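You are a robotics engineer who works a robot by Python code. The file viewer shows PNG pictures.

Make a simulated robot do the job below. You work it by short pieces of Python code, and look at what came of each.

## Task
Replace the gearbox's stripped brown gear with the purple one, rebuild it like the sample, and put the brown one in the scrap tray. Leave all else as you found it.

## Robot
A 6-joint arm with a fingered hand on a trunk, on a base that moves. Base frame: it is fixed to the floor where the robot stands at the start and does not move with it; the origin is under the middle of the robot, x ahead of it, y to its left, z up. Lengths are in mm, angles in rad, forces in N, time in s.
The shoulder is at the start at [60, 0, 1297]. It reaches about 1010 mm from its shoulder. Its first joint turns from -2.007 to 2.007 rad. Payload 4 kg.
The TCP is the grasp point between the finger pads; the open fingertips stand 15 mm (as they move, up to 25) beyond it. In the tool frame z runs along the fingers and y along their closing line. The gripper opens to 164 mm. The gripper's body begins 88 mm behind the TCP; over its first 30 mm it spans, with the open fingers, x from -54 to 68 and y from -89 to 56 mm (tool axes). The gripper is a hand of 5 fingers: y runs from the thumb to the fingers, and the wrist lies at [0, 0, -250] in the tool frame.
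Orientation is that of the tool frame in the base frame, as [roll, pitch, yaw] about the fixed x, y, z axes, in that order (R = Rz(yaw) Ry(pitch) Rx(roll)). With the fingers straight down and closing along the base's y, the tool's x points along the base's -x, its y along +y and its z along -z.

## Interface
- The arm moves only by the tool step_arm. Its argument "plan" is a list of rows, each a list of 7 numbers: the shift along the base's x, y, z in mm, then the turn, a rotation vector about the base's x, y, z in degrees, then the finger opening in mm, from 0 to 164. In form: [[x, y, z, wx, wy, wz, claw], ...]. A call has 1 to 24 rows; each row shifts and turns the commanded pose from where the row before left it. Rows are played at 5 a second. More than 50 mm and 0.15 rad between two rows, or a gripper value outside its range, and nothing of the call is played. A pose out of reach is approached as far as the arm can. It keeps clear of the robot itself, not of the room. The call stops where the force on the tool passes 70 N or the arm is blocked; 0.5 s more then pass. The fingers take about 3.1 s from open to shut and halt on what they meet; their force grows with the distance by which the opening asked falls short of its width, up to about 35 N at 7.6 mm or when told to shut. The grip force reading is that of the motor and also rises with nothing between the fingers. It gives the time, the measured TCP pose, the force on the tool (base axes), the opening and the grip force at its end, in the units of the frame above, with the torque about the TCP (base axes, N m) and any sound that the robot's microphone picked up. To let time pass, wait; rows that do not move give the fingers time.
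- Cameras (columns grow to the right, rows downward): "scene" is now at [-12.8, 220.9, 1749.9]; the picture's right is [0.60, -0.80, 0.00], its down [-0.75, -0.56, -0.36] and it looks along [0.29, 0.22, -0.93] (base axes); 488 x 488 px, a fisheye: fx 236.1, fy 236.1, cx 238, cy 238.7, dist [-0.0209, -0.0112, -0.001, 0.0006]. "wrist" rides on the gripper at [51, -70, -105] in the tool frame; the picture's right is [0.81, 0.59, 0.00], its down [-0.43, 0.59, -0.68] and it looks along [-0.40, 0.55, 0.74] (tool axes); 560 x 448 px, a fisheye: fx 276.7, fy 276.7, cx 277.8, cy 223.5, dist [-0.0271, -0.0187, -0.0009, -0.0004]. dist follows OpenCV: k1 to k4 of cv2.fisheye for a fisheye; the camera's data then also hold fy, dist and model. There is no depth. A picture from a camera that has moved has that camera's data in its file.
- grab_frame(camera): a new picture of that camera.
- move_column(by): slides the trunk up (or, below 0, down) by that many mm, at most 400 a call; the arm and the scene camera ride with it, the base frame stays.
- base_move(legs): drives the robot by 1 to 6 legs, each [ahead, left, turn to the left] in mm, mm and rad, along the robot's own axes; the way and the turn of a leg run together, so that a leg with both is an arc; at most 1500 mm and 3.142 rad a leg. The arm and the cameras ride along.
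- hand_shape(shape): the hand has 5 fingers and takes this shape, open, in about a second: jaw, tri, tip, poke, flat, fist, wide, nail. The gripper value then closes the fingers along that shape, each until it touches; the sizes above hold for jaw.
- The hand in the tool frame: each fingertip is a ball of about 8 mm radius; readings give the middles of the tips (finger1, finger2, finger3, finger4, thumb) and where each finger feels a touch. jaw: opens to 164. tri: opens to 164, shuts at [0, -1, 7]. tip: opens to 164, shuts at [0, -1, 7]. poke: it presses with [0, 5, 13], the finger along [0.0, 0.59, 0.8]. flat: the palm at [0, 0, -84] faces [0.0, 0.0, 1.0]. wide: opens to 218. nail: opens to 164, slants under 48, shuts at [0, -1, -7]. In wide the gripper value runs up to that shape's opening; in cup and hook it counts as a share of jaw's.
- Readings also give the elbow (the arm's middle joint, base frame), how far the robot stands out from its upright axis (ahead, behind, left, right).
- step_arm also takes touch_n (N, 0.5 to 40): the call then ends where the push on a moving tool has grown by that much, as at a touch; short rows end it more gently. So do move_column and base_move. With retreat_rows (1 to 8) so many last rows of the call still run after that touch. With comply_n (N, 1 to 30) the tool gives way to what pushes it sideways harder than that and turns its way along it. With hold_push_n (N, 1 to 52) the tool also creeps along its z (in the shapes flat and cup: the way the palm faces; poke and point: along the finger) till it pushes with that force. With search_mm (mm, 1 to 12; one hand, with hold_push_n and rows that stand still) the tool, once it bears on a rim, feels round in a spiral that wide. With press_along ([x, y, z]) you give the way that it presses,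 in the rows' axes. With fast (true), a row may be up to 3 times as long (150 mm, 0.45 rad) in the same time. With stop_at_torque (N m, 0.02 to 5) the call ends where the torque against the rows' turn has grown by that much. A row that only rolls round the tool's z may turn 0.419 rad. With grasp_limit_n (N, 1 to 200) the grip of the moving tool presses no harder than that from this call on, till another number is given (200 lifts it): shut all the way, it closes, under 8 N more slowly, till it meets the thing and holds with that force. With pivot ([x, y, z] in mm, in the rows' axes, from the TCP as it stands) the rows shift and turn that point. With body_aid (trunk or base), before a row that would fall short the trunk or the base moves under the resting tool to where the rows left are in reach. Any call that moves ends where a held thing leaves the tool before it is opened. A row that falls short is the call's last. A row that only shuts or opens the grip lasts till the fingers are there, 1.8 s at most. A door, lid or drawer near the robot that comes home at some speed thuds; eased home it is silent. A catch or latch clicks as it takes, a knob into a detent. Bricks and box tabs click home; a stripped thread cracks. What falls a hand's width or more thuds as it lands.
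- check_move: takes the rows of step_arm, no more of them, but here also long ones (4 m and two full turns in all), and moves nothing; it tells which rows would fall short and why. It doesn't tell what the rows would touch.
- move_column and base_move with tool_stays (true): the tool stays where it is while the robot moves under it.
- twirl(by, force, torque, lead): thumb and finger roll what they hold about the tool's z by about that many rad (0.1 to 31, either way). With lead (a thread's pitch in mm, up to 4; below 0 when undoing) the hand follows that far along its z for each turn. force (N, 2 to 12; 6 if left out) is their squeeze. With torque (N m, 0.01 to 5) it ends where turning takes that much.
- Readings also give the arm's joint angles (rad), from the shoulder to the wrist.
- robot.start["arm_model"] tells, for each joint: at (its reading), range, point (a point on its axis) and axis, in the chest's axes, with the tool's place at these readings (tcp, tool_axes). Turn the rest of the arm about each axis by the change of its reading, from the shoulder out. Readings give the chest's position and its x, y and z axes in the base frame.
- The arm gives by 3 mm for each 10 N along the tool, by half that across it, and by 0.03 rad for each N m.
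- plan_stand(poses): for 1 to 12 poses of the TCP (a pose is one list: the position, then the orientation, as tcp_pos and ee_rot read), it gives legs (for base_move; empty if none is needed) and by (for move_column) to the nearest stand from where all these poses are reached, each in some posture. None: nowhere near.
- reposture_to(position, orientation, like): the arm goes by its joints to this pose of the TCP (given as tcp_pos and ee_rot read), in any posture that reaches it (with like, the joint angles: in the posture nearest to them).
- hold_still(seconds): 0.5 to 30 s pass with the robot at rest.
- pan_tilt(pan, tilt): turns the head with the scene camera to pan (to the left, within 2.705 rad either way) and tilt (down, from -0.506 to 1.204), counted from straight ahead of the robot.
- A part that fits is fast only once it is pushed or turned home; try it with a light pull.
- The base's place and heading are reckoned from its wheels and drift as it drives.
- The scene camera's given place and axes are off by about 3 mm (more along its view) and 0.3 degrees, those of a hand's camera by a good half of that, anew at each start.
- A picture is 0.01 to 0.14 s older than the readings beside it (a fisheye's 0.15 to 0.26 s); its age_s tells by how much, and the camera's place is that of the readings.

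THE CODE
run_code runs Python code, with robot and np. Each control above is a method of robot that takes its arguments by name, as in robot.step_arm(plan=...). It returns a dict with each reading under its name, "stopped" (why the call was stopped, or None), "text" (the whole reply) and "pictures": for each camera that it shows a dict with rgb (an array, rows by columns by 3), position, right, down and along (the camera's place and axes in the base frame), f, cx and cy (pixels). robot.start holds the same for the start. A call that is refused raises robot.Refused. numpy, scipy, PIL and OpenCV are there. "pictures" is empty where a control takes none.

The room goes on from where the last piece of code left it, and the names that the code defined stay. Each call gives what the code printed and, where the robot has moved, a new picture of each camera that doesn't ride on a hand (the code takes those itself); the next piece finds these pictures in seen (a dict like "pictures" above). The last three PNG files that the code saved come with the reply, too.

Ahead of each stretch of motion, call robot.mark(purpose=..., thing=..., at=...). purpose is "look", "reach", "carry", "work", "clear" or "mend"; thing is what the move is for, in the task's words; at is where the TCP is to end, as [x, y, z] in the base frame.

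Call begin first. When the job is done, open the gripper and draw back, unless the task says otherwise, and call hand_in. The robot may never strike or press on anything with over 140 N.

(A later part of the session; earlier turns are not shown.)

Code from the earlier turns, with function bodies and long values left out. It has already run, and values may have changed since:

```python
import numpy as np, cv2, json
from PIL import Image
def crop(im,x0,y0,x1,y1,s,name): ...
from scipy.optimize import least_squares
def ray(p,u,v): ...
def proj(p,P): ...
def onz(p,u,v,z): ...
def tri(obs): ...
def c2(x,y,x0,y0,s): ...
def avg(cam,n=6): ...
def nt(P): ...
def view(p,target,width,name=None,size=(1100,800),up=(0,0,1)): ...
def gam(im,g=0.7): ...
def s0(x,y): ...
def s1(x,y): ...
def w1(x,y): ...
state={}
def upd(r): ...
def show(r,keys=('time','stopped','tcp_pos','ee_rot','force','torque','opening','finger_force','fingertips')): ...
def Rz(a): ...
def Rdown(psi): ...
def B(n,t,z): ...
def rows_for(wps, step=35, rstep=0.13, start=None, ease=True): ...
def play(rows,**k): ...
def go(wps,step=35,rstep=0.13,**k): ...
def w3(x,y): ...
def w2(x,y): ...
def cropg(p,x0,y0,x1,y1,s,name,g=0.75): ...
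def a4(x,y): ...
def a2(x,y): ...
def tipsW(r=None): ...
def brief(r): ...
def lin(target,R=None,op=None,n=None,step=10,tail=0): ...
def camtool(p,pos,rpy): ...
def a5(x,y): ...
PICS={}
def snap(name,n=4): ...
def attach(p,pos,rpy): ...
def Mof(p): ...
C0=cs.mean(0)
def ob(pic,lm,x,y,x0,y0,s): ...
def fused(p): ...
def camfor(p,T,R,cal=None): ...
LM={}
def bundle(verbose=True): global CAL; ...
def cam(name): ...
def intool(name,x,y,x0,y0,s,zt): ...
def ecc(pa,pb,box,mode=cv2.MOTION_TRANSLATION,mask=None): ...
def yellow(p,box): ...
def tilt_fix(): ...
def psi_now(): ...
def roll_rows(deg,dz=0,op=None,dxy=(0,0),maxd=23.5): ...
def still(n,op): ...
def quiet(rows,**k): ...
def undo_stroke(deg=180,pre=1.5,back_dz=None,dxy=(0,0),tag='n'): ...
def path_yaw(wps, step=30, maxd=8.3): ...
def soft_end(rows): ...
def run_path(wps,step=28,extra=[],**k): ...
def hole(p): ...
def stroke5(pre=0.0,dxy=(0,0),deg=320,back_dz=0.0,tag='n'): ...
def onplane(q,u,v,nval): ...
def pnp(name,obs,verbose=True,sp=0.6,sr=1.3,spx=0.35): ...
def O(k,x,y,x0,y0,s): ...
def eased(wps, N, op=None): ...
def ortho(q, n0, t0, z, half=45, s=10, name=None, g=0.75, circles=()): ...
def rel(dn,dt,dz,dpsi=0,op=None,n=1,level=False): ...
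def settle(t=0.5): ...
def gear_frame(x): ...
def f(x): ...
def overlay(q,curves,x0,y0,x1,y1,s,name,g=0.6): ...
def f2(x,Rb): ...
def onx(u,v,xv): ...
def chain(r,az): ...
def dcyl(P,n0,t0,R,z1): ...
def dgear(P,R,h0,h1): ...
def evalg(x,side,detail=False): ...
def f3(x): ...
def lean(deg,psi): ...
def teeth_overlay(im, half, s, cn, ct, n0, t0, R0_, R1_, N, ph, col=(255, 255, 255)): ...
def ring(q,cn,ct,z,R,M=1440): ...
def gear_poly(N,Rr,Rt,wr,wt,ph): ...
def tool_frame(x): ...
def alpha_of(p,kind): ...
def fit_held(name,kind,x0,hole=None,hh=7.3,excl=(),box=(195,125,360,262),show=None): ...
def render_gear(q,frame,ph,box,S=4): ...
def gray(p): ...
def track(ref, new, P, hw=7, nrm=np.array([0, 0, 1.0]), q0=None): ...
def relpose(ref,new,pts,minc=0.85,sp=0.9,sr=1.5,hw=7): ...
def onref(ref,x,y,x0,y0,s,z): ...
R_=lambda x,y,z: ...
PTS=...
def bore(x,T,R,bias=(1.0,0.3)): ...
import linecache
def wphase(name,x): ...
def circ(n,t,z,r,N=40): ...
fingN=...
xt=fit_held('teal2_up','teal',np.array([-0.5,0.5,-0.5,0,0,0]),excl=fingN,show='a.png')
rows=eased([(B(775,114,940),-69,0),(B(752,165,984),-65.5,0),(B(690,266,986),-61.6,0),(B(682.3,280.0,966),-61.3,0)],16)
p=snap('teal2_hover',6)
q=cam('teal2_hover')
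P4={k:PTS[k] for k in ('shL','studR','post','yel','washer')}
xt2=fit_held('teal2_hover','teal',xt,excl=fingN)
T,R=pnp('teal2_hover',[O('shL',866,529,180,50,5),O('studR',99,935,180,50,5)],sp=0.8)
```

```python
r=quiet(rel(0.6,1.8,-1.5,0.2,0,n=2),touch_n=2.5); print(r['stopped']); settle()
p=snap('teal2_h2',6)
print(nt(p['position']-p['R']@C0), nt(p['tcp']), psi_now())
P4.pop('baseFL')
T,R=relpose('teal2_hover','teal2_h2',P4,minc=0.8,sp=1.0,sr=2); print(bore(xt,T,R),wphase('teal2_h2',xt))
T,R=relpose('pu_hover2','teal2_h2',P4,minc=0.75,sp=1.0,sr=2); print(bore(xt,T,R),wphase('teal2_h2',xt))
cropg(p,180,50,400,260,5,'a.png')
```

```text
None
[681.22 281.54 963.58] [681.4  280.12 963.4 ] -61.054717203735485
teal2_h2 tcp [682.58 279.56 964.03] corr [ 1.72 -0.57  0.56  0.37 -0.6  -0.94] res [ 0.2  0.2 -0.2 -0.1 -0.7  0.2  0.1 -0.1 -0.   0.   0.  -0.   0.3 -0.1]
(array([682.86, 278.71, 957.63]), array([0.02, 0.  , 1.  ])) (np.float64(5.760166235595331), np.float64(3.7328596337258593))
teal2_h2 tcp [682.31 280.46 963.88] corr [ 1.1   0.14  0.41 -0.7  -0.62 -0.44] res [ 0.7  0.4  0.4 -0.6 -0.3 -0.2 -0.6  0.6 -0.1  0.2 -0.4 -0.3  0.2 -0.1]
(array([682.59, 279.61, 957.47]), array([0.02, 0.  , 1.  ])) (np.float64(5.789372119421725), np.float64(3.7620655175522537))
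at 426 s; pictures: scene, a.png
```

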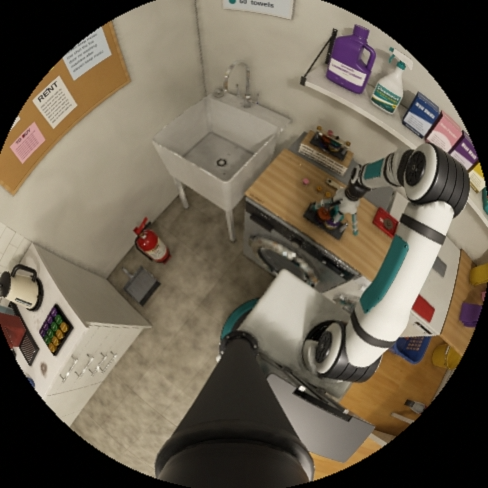

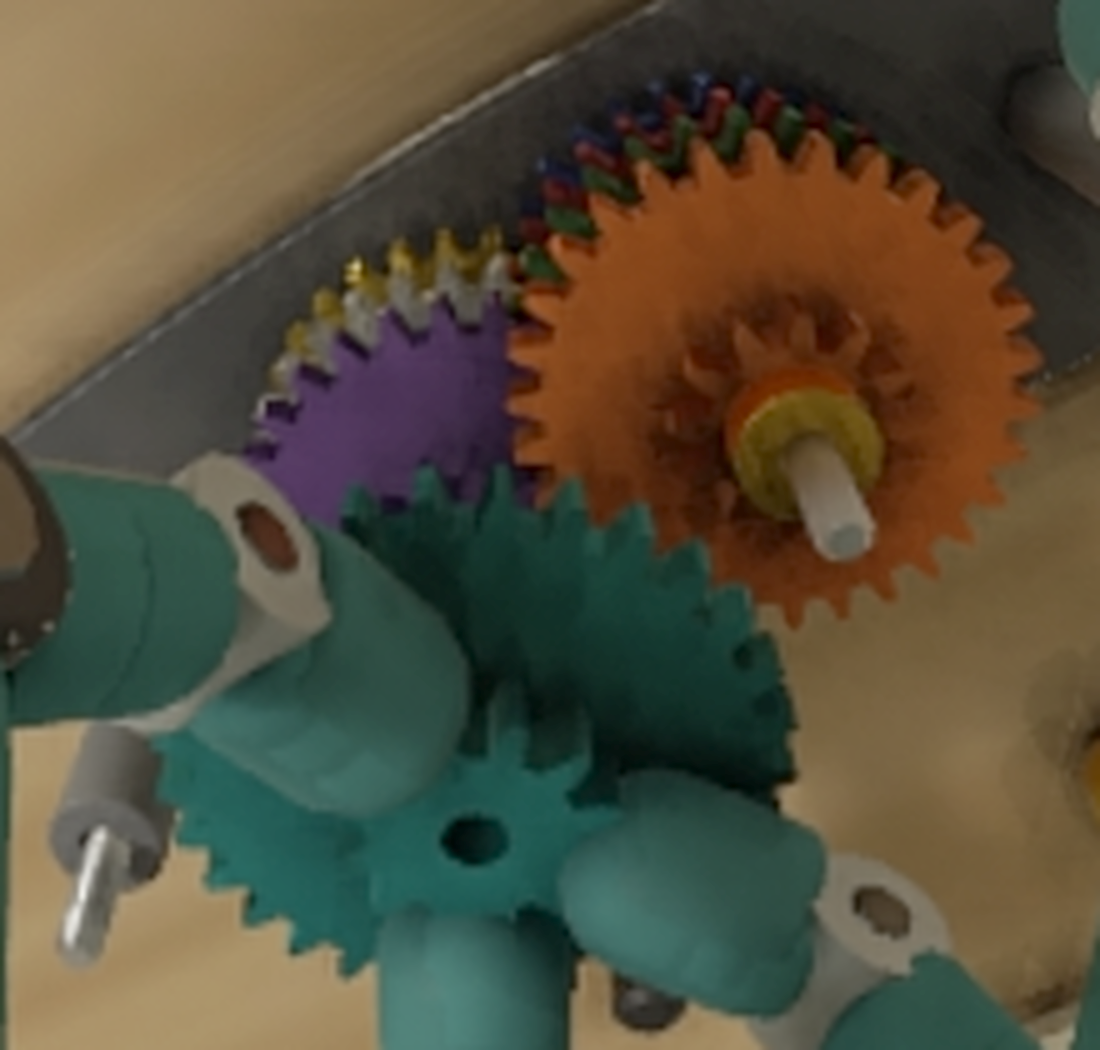

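```python
rows=rel(-0.25,0.4,-1,op=0)+rel(0,0,-6,op=0,n=4)+rel(0,0,-17,op=0,n=4)+rel(0,0,-13,op=0,n=8)
r=play(rows,touch_n=3); settle()
p=snap('teal2_in',4); print(nt(state['pos']),nt(fused(p)[0]),nt(np.array(state['r']['mean force'])))
cropg(p,180,90,420,290,5,'a.png')
```

```text
time: 427.3 | tcp_pos: [495.8, 544.4, 957.9] | ee_rot: [-3.135, 0.002, 2.076] | force: [2.4, 0.2, -0.2] | torque: [-0.02, -0.01, -0.01] | opening: 17.9 | finger_force: 7.0 | fingertips: [[88.5, -29.3, 5.6], [9.6, 13.6, -8.4], [-10.5, 14.3, -7.2], [-99.4, -33.8, -0.3], [0.0, -17.4, -7.7]] | touch: [-, [5.4, 8.6, -6.3], [-6.1, 9.8, -6.5], -, [-1.2, -10.9, -8.0]] | stopped in row 7: the force on the tool changed by as much as was asked; the commanded pose now lies on the row's line, as far along as the tool got
   nt [680.19 282.02 957.9 ] dR [-0.27  0.28  3.95]
[680.23 282.11 957.9 ] [680.4  282.22 957.42] [ 0.85 -1.29 -0.24]
at 428 s; pictures: scene, a.png
```

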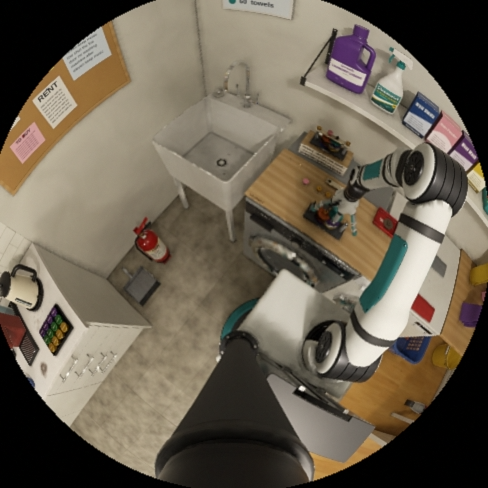

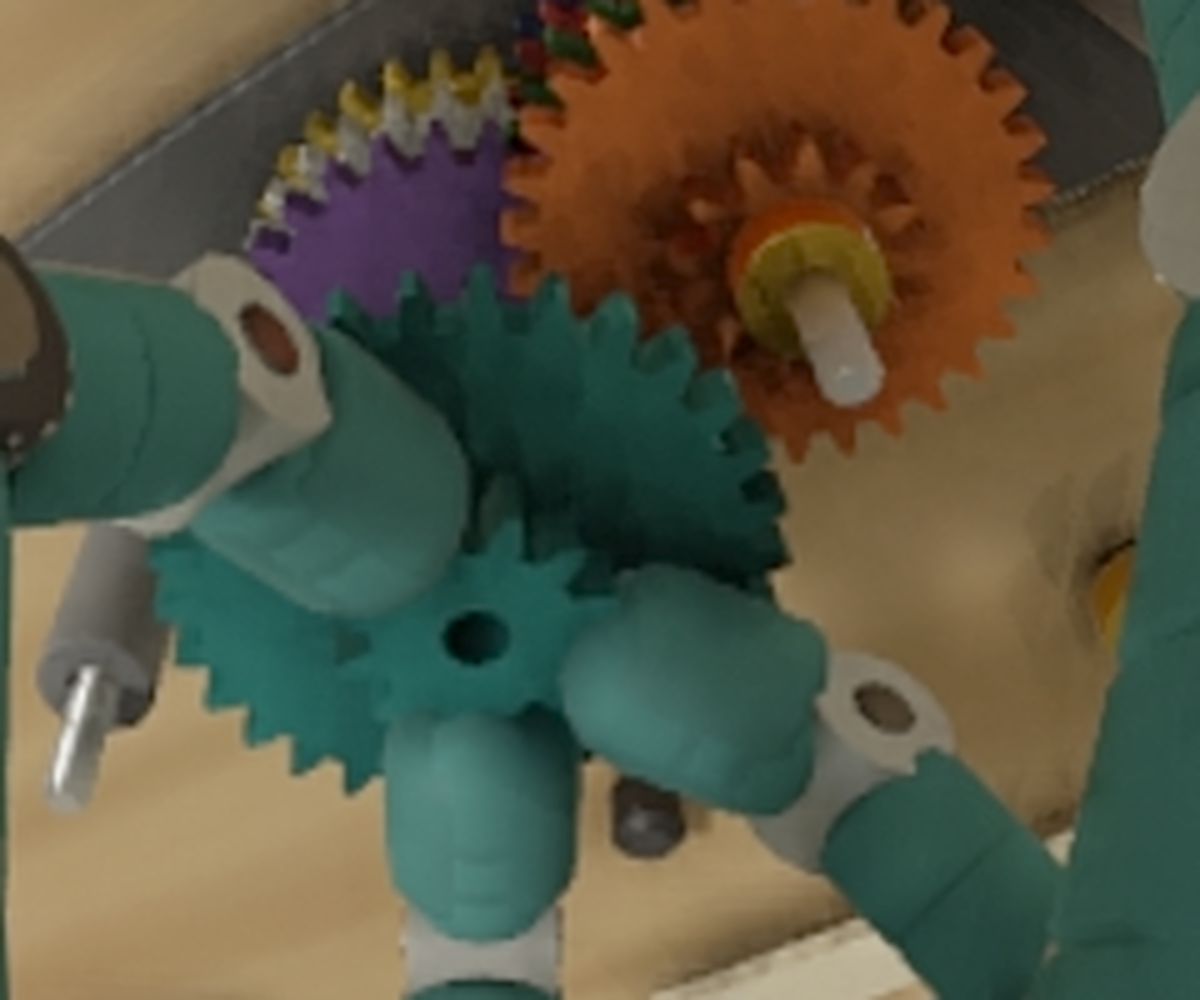

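```python
fingN2=fingN+[[(240,125),(300,125),(300,142),(240,142)]][:0]
xt3=fit_held('teal2_in','teal',xt,hole=np.array(c2(477,636,180,90,5)),hh=7.4,excl=fingN,show='a.png'); print(wphase('teal2_in',xt3))
xt2=fit_held('teal2_h2','teal',xt,hole=np.array(c2(475,840,180,50,5)),hh=7.4,excl=fingN); print(wphase('teal2_h2',xt2))
Image.fromarray(ortho(cam('teal2_in'),681.4,322,930,half=25,s=16,circles=[(681.4,322.05,13.7)])).save('b.png')
```

```text
teal2_in wheel top [-1.55  0.56  0.34] tilt [ 1.63 -3.52] phase 3.3 bottom hole [-1.97  0.37  7.12] cost 52.1 [-0.15 -0.13]
(np.float64(7.077472704910926), np.float64(3.7898179858184364))
teal2_h2 wheel top [-1.    0.31 -0.38] tilt [0.59 1.22] phase 1.8 bottom hole [-0.86  0.24  6.41] cost 53.2 [-0.34 -0.34]
(np.float64(5.537476219133163), np.float64(3.7620655175522537))
at 428 s; pictures: a.png, b.png
```

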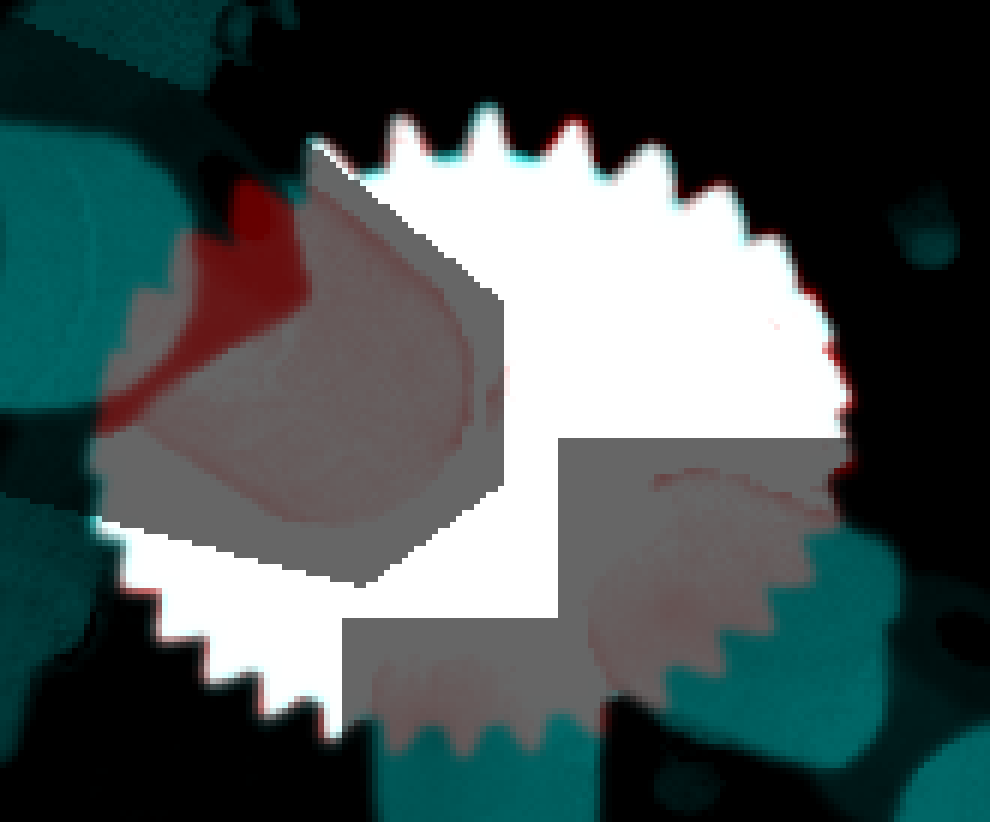

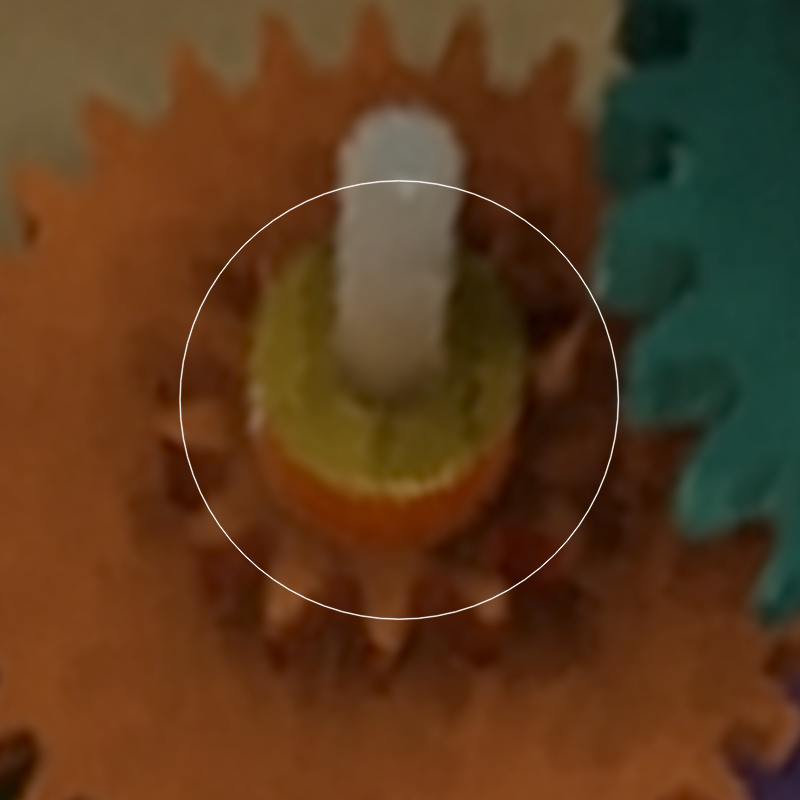

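```python
rows=rel(0.5,-1.1,-2,dpsi=-0.7,op=0)+rel(0,0,-16,op=0,n=4)+rel(0,0,-13,op=0,n=8)
r=play(rows,touch_n=3.5); settle()
p=snap('teal2_in2',4); print(nt(state['pos']),nt(fused(p)[0]),nt(np.array(state['r']['mean force'])))
cropg(p,180,90,420,290,5,'a.png')
```

```text
time: 431.1 | tcp_pos: [498.4, 545.2, 929.1] | ee_rot: [3.141, -0.002, 2.067] | force: [1.1, 0.5, 0.6] | torque: [0.01, 0.05, 0.02] | opening: 18.4 | finger_force: 6.8 | fingertips: [[88.5, -29.3, 5.6], [9.8, 13.4, -8.2], [-11.4, 12.8, -8.0], [-99.4, -33.8, -0.3], [0.0, -17.4, -7.7]] | touch: [-, [6.6, 8.5, -8.0], [-8.0, 9.0, -6.1], -, [-1.3, -12.0, -7.1]] | stopped in row 13: the force on the tool changed by as much as was asked; the commanded pose now lies on the row's line, as far along as the tool got
   nt [682.88 281.64 929.1 ] dR [0.12 0.02 3.43]
[681.79 282.37 928.6 ] [681.27 281.64 928.58] [0.74 0.24 0.69]
at 432 s; pictures: scene, a.png
```

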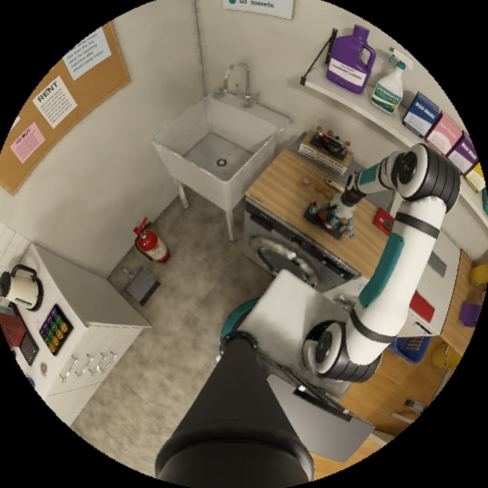

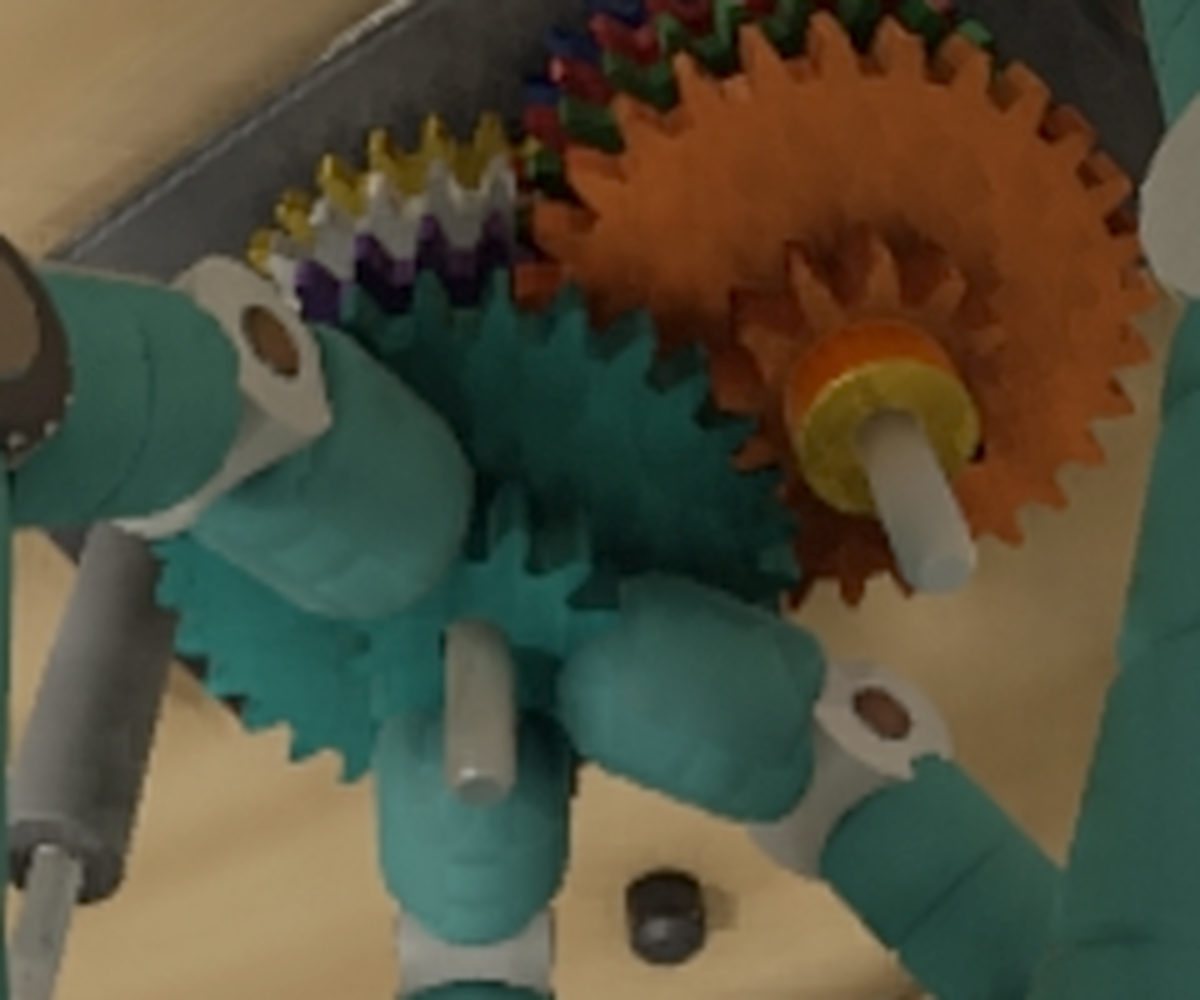

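```python
robot.mark(purpose='clear',thing="gearbox's teal gear",at=[round(float(v)) for v in B(690,283,984)])
r=quiet([[0,0,0,0,0,0,28],[0,0,0,0,0,0,35]]+rel(0,0,6,op=35)+rel(0,0,36,op=35,n=2)+rel(6,1,14,dpsi=-2.5,op=35))
settle()
p=snap('teal2_done',4); print(nt(fused(p)[0]),psi_now())
cropg(p,170,60,410,280,5,'b.png')
ims=[ortho(cam('teal2_done'),681.6,300,z,half=45,s=9,circles=[(681.9,279.8,13.7),(681.4,322.05,8.5),(681.9,279.8,32)]) for z in (930,937.5)]
Image.fromarray(np.hstack(ims)).save('a.png')
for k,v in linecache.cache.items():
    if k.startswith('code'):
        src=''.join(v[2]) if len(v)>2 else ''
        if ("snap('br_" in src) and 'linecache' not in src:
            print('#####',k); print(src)
for nm in ('br_pre','br_low','br_grip','br_grip2','br_up','br_above','br_down','br_rel'):
    r=PICS[nm]['r']; print(nm,nt(fused(PICS[nm])[0]),r['opening'],r['fingertips'],r.get('touch'))
```

```text
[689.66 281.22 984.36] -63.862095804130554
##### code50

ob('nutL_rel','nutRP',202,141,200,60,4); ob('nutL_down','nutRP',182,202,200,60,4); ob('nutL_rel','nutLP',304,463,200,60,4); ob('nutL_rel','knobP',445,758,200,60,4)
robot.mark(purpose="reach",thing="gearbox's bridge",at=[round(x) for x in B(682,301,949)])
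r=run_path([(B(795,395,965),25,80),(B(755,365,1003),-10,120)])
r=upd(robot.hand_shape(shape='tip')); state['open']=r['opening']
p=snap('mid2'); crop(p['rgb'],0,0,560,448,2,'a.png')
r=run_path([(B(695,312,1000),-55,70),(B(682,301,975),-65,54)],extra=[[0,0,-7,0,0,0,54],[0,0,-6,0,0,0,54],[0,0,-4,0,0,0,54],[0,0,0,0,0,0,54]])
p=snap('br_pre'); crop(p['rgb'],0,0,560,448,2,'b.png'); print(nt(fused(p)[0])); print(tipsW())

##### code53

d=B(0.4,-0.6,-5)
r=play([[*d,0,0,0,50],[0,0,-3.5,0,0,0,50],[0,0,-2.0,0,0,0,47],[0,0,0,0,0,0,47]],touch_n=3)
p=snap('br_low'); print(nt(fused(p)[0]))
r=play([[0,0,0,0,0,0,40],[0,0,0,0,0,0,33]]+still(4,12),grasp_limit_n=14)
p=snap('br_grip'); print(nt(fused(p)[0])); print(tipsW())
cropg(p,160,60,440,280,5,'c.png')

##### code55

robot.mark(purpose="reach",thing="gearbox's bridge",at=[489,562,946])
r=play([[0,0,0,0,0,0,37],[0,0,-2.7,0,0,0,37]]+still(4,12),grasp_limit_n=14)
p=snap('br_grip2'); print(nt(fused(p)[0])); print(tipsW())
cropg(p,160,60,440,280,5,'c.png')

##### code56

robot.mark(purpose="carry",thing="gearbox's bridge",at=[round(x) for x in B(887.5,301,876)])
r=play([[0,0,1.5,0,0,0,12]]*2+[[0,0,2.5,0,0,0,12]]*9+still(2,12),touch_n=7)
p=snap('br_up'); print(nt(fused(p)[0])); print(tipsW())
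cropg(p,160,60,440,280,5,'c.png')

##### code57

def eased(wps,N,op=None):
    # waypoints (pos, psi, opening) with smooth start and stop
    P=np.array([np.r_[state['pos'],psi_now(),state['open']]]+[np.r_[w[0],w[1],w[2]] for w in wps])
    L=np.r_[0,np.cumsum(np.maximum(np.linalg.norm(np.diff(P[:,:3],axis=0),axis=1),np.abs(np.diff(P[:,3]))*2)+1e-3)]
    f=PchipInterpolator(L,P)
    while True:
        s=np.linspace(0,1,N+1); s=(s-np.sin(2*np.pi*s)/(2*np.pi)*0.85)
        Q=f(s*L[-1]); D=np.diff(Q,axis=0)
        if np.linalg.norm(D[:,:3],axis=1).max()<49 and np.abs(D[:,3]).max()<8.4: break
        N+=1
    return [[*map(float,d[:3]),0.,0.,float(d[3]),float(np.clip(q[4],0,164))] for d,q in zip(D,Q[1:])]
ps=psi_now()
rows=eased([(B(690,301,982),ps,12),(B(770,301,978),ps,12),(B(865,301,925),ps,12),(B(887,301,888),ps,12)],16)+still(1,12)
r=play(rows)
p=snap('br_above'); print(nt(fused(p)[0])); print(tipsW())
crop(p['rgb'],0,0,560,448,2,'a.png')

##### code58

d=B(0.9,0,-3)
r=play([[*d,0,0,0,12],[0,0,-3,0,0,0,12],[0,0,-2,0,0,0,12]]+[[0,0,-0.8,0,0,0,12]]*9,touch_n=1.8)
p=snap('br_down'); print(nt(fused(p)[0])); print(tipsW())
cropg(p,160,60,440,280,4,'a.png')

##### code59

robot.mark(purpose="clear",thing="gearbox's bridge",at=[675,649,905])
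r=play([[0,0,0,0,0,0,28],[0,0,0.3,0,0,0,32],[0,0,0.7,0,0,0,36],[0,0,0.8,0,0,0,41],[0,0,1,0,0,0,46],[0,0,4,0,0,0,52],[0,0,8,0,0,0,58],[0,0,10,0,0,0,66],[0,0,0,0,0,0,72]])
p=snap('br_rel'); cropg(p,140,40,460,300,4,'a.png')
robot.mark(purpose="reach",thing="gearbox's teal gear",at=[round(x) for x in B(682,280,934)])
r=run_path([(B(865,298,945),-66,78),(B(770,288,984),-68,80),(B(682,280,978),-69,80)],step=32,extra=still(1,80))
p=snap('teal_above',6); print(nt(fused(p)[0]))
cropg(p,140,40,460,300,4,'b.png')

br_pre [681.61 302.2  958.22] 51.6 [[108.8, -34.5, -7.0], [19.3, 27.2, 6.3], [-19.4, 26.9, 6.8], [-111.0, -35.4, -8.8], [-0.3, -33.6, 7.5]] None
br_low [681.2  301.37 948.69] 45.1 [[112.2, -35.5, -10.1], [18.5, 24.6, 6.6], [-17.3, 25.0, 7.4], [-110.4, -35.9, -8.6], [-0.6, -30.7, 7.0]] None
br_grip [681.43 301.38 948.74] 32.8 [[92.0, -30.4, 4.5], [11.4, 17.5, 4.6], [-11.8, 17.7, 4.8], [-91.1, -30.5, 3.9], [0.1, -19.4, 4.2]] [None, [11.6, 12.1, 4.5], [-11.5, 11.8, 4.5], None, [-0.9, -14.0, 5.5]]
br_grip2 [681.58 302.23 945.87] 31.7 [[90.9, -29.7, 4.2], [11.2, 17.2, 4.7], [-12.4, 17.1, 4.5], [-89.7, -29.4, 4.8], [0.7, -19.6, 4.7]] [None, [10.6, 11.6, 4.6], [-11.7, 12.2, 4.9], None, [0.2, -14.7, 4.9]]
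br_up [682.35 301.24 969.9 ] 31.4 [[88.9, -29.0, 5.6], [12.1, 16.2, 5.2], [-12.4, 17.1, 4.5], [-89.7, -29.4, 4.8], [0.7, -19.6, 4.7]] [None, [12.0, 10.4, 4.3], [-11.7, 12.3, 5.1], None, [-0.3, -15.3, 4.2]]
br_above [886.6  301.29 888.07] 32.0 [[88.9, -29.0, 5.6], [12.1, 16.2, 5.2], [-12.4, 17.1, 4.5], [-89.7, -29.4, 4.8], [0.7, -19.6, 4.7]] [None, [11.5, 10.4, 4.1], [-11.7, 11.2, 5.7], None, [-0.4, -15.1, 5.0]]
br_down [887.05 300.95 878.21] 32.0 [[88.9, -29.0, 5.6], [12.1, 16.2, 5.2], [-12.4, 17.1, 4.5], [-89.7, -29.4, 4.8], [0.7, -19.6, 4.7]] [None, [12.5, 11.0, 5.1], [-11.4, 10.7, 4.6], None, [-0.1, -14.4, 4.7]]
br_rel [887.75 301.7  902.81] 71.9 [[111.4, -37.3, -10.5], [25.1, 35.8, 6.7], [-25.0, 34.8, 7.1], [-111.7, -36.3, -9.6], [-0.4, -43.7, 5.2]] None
at 435 s; pictures: scene, b.png, a.png
```

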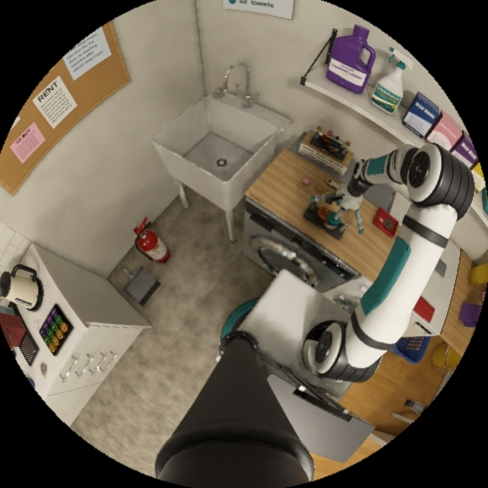

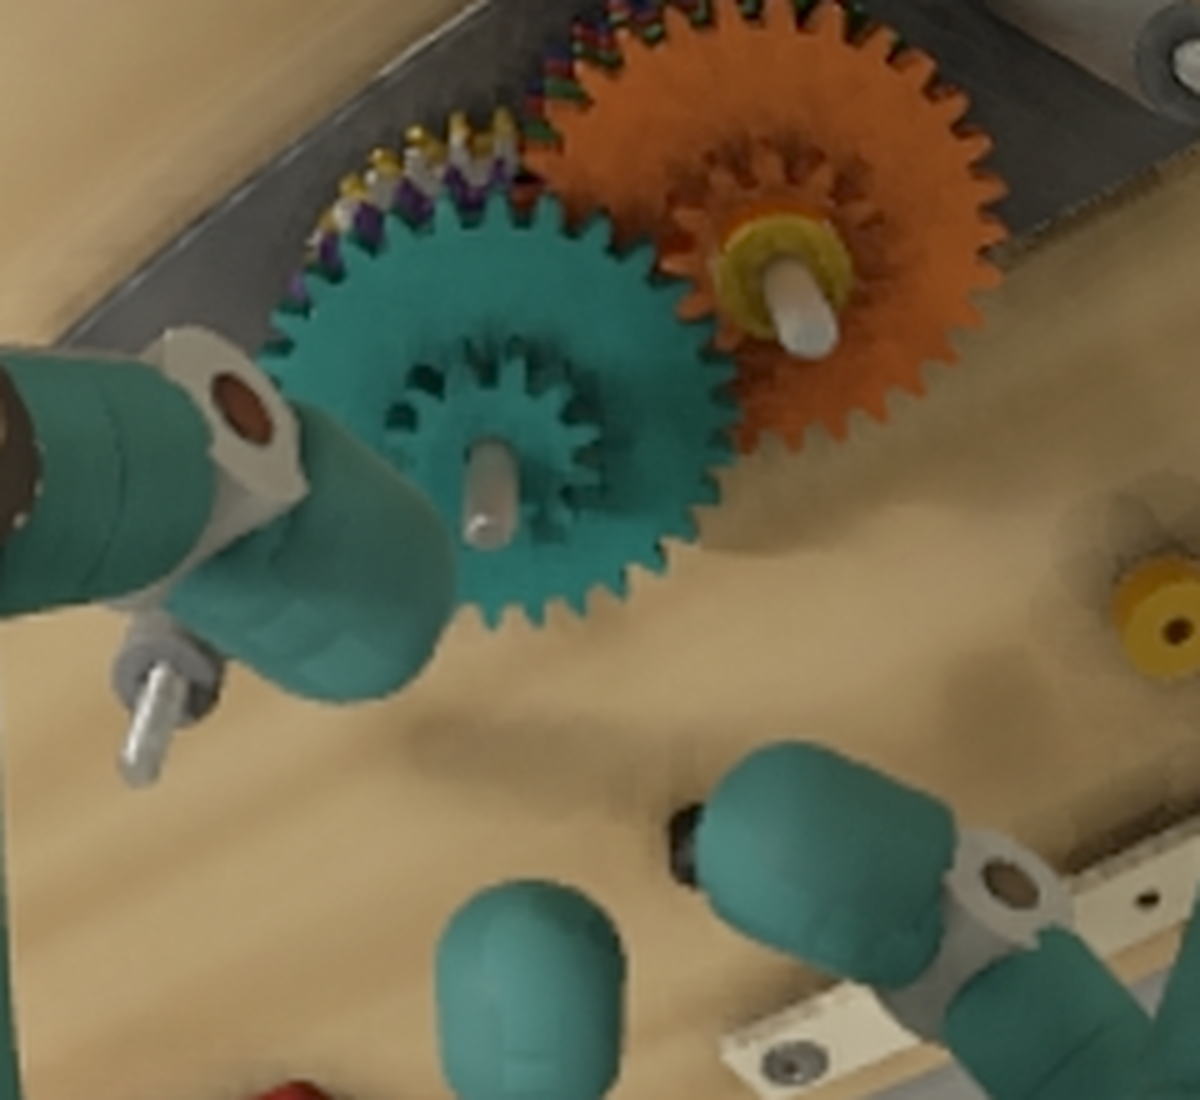

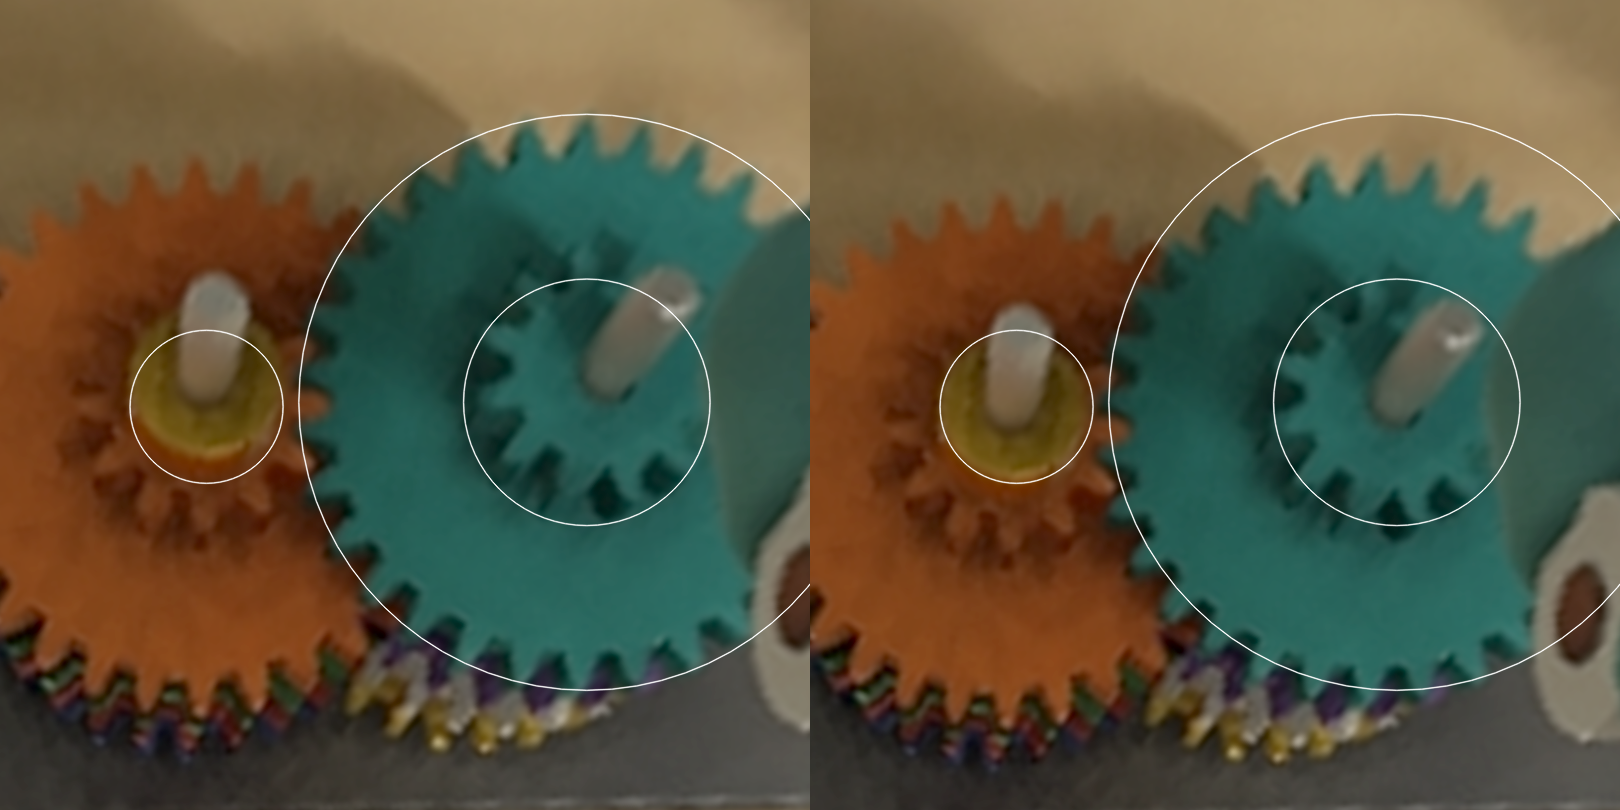

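```python
robot.mark(purpose="reach",thing="gearbox's bridge",at=[round(float(x)) for x in B(887.1,301,878.3)])
r=upd(robot.hand_shape(shape='tip')); state['open']=min(164,r['opening'])
rows=eased([(B(770,290,980),-64.5,115),(B(865,299,940),-64.9,66),(B(887,301,897),-64.9,52)],14)
r=play(rows); settle()
p=snap('br2_pre',5); print(nt(p['position']-p['R']@C0), nt(p['tcp']), psi_now())
cropg(p,140,40,460,300,4,'a.png'); cropg(PICS['br_down'],140,40,460,300,4,'b.png'); cropg(PICS['br_up'],140,40,460,300,4,'c.png')
```

```text
time: 439.2 | tcp_pos: [672.6, 649.5, 894.7] | ee_rot: [-3.139, 0.001, 2.01] | force: [-0.5, 0.2, 0.3] | torque: [-0.02, 0.02, -0.01] | opening: 53.9 | finger_force: 0.1 | fingertips: [[110.7, -35.9, -8.2], [18.8, 25.8, 5.8], [-18.2, 26.4, 6.7], [-109.7, -36.2, -8.6], [-0.3, -34.4, 6.5]]
   nt [884.9 302.  894.7] dR [-0.11  0.11  0.16]
[884.13 303.41 894.5 ] [884.85 302.13 894.7 ] -64.83563172712107
at 440 s; pictures: scene, a.png, b.png, c.png
```

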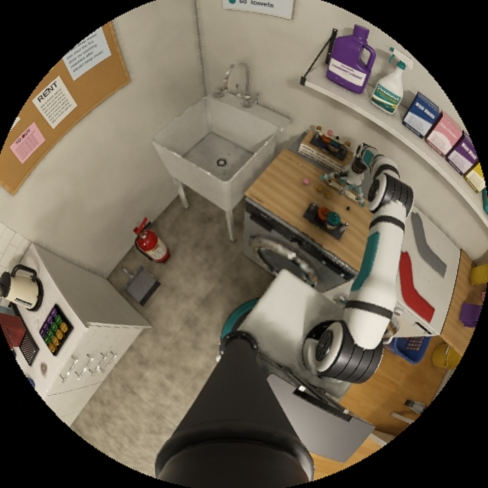

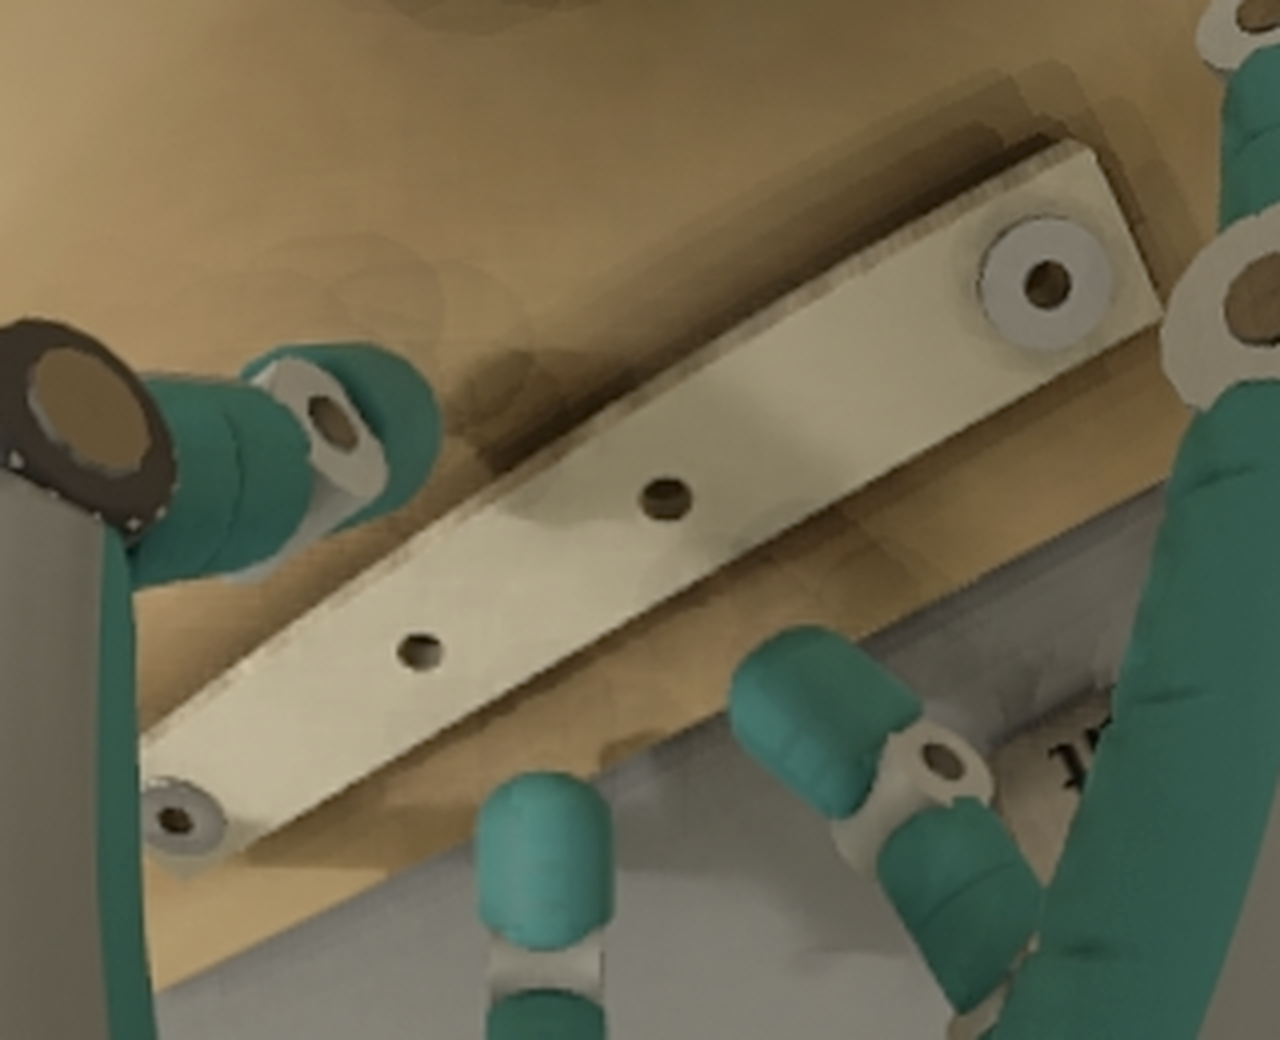

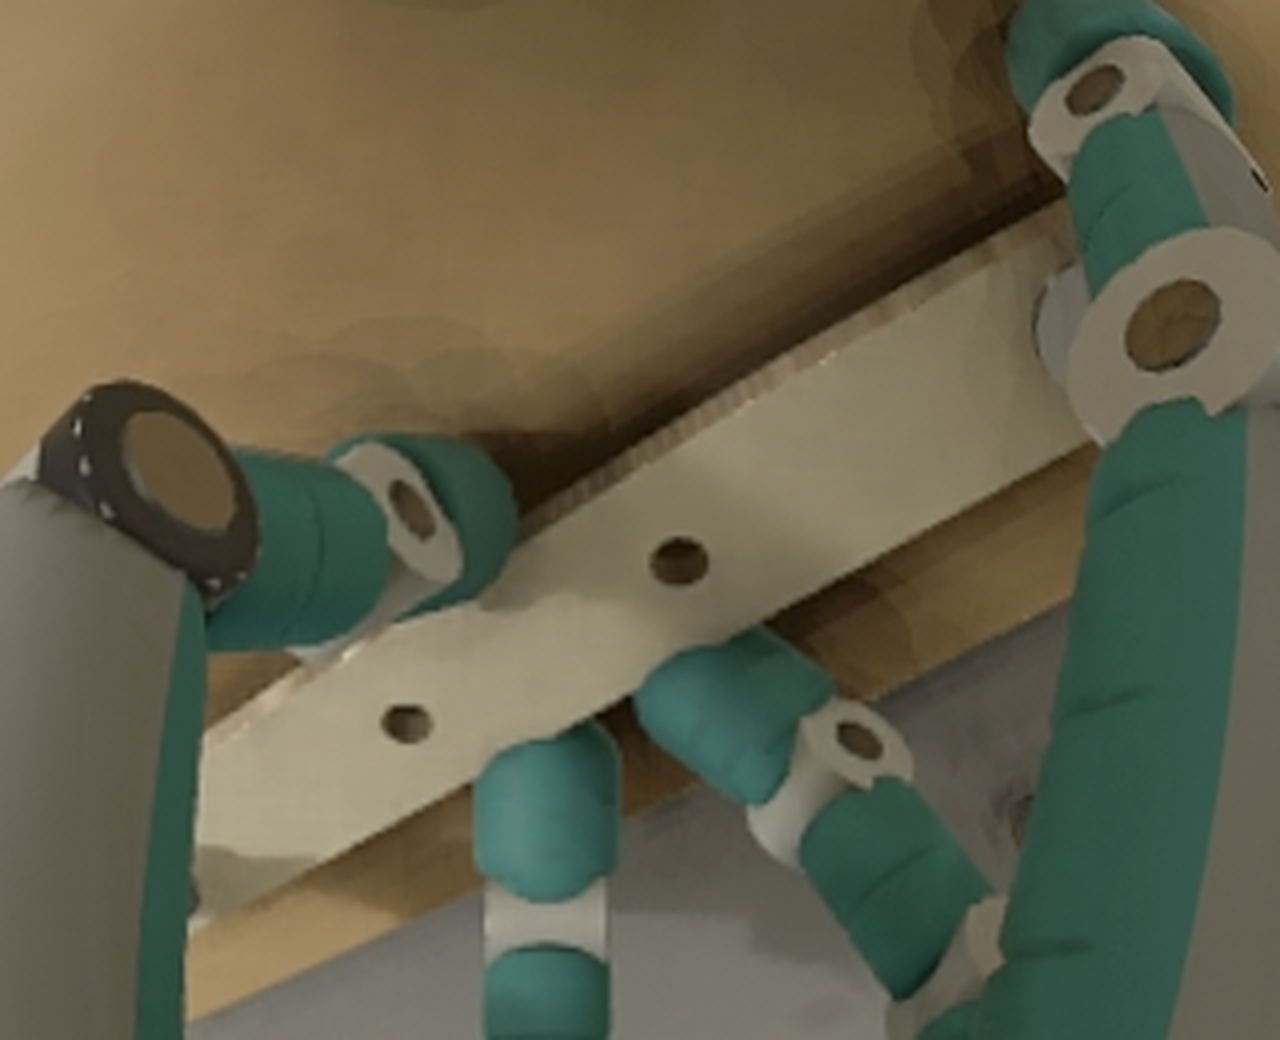

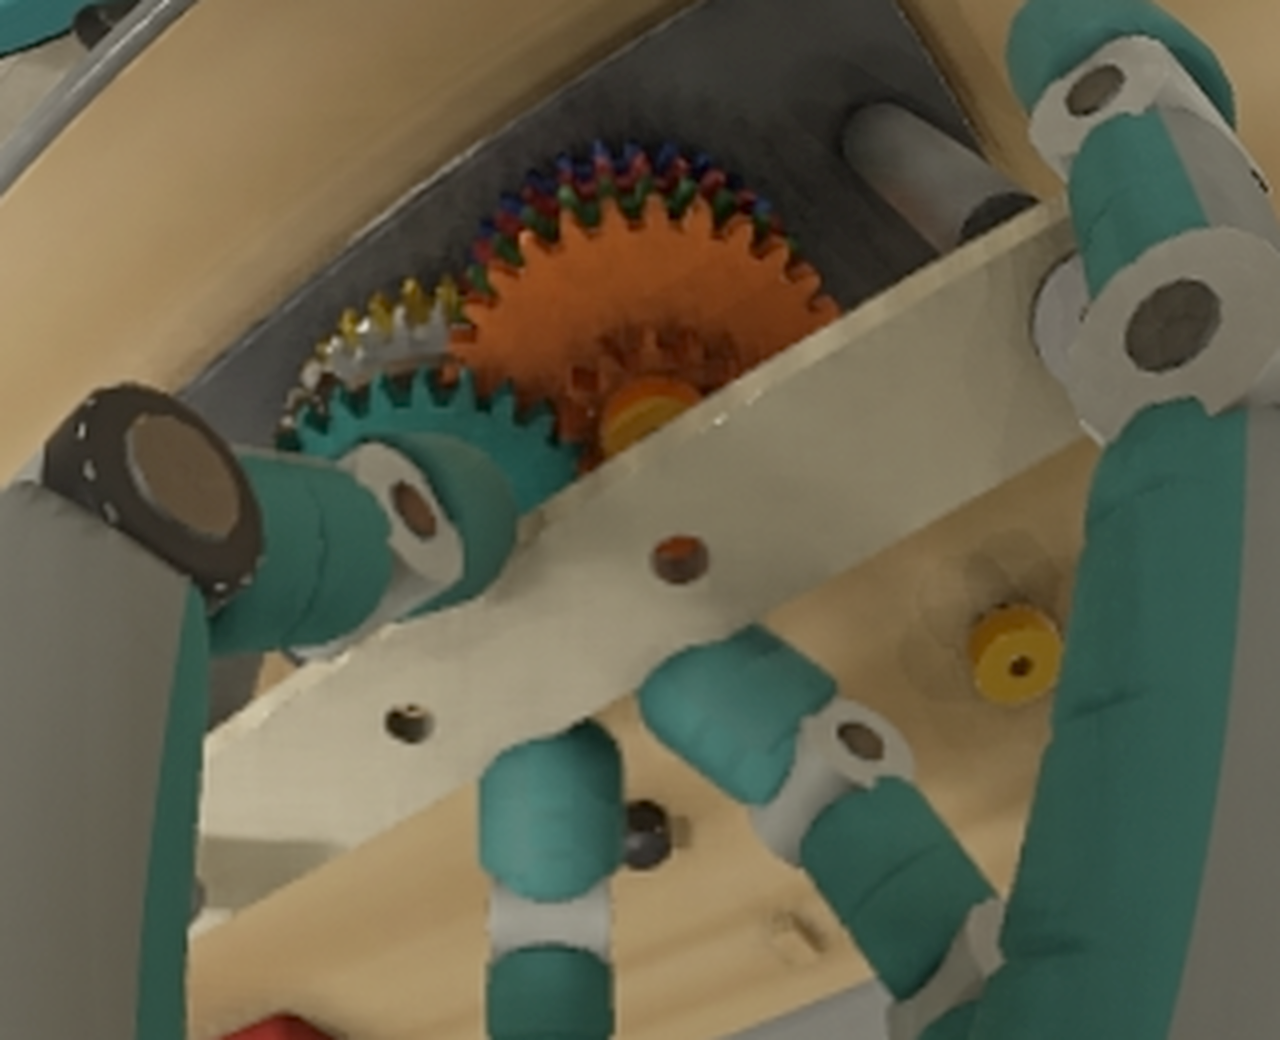

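```python
def br_fit(name,obs,x0,y0,s,z0,fixz=None):
    # obs: {offset along bridge: (px,py,height over the top)}; returns centre, yaw, tilt in tool frame
    q=camfor(PICS[name],np.zeros(3),np.eye(3))
    def f(x):
        ex=np.array([np.cos(x[3]),np.sin(x[3]),x[4]])
        r=[(proj(q,x[:3]+ex*d-np.array([0,0,h]))-c2(px,py,x0,y0,s))/0.25 for d,(px,py,h) in obs.items()]
        return np.r_[np.concatenate(r),x[4]/0.005,(x[2]-z0)/(0.05 if fixz else 2)]
    s_=least_squares(f,[0,0,z0,0,0]); x=s_.x
    print(name,'centre',x[:3],'yaw %.2f tilt %.2f'%tuple(np.degrees(x[3:5])),'res',(f(x)[:-2]*0.25).round(2)); return x
xb=br_fit('br2_pre',{21.1:(665,499,0),-21.1:(420,652,0),78.5:(1047,284,1.5),-78.5:(175,820,1.5)},140,40,4,18)
xb1=br_fit('br2_pre',{21.1:(665,499,0),-21.1:(420,652,0)},140,40,4,18)
xd=br_fit('br_down',{21.1:(679,561,0),-21.1:(406,723,0)},140,40,4,1.7)
xu_=br_fit('br_up',{21.1:(680,559,0),-21.1:(408,723,0)},140,40,4,1.7)
```

```text
br2_pre centre [-1.   -0.6  18.39] yaw -1.36 tilt -0.21 res [ 0.    0.04  0.19  0.03 -0.06 -0.05 -0.16 -0.01]
br2_pre centre [-0.97 -0.71 18.29] yaw -1.17 tilt -0.01 res [ 0.01 -0.   -0.01  0.01]
br_down centre [ 0.15 -2.37  0.75] yaw -0.87 tilt 0.02 res [-0.01  0.01  0.02 -0.02]
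br_up centre [ 0.42 -2.43  0.66] yaw -1.31 tilt 0.02 res [-0.02  0.01  0.02 -0.02]
at 440 s; pictures: none, as the robot has not moved
```

```python
r=quiet(rel(1.4,-0.9,-10,-0.1,48)+rel(0,0,-4.5,0,44)+rel(0,0,-2.2,0,42)+still(1,42),touch_n=3); print(r['stopped'],nt(state['pos']),r['opening']); settle()
p=snap('br2_low',4); print(nt(p['position']-p['R']@C0), nt(p['tcp']))
def hole_at(p,u,v,hw=9,thr=0.55):
    g=p['rgb'].astype(float).sum(2); u0,v0=int(round(u)),int(round(v))
    for it in range(2):
        c=g[v0-hw:v0+hw+1,u0-hw:u0+hw+1]; Y,X=np.mgrid[v0-hw:v0+hw+1,u0-hw:u0+hw+1]
        bg=np.percentile(c,70); m=np.clip((0.85*bg-c)/(0.25*bg),0,1)*(np.hypot(X-u0,Y-v0)<=hw)
        uu,vv=(X*m).sum()/m.sum(),(Y*m).sum()/m.sum(); u0,v0=int(round(uu)),int(round(vv))
    return uu,vv
cropg(p,140,40,460,300,4,'a.png')
hl=hole_at(p,*c2(679,561,140,40,4),10); hr=hole_at(p,*c2(406,723,140,40,4),9); print((np.array([hl,hr])-[140,40]+0.5)*4-0.5)
xl=br_fit('br2_low',{21.1:(*hl,0),-21.1:(*hr,0)},0,0,1,1.5)
```

```text
None [887.09 301.74 880.3 ] 44.4
[884.9  301.43 879.59] [887.09 301.74 880.2 ]
[[673.57 554.27]
 [405.49 718.24]]
br2_low centre [-0.17 -2.57  1.92] yaw -1.58 tilt -0.01 res [ 0.01 -0.01 -0.01  0.01]
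at 442 s; pictures: scene, a.png
```

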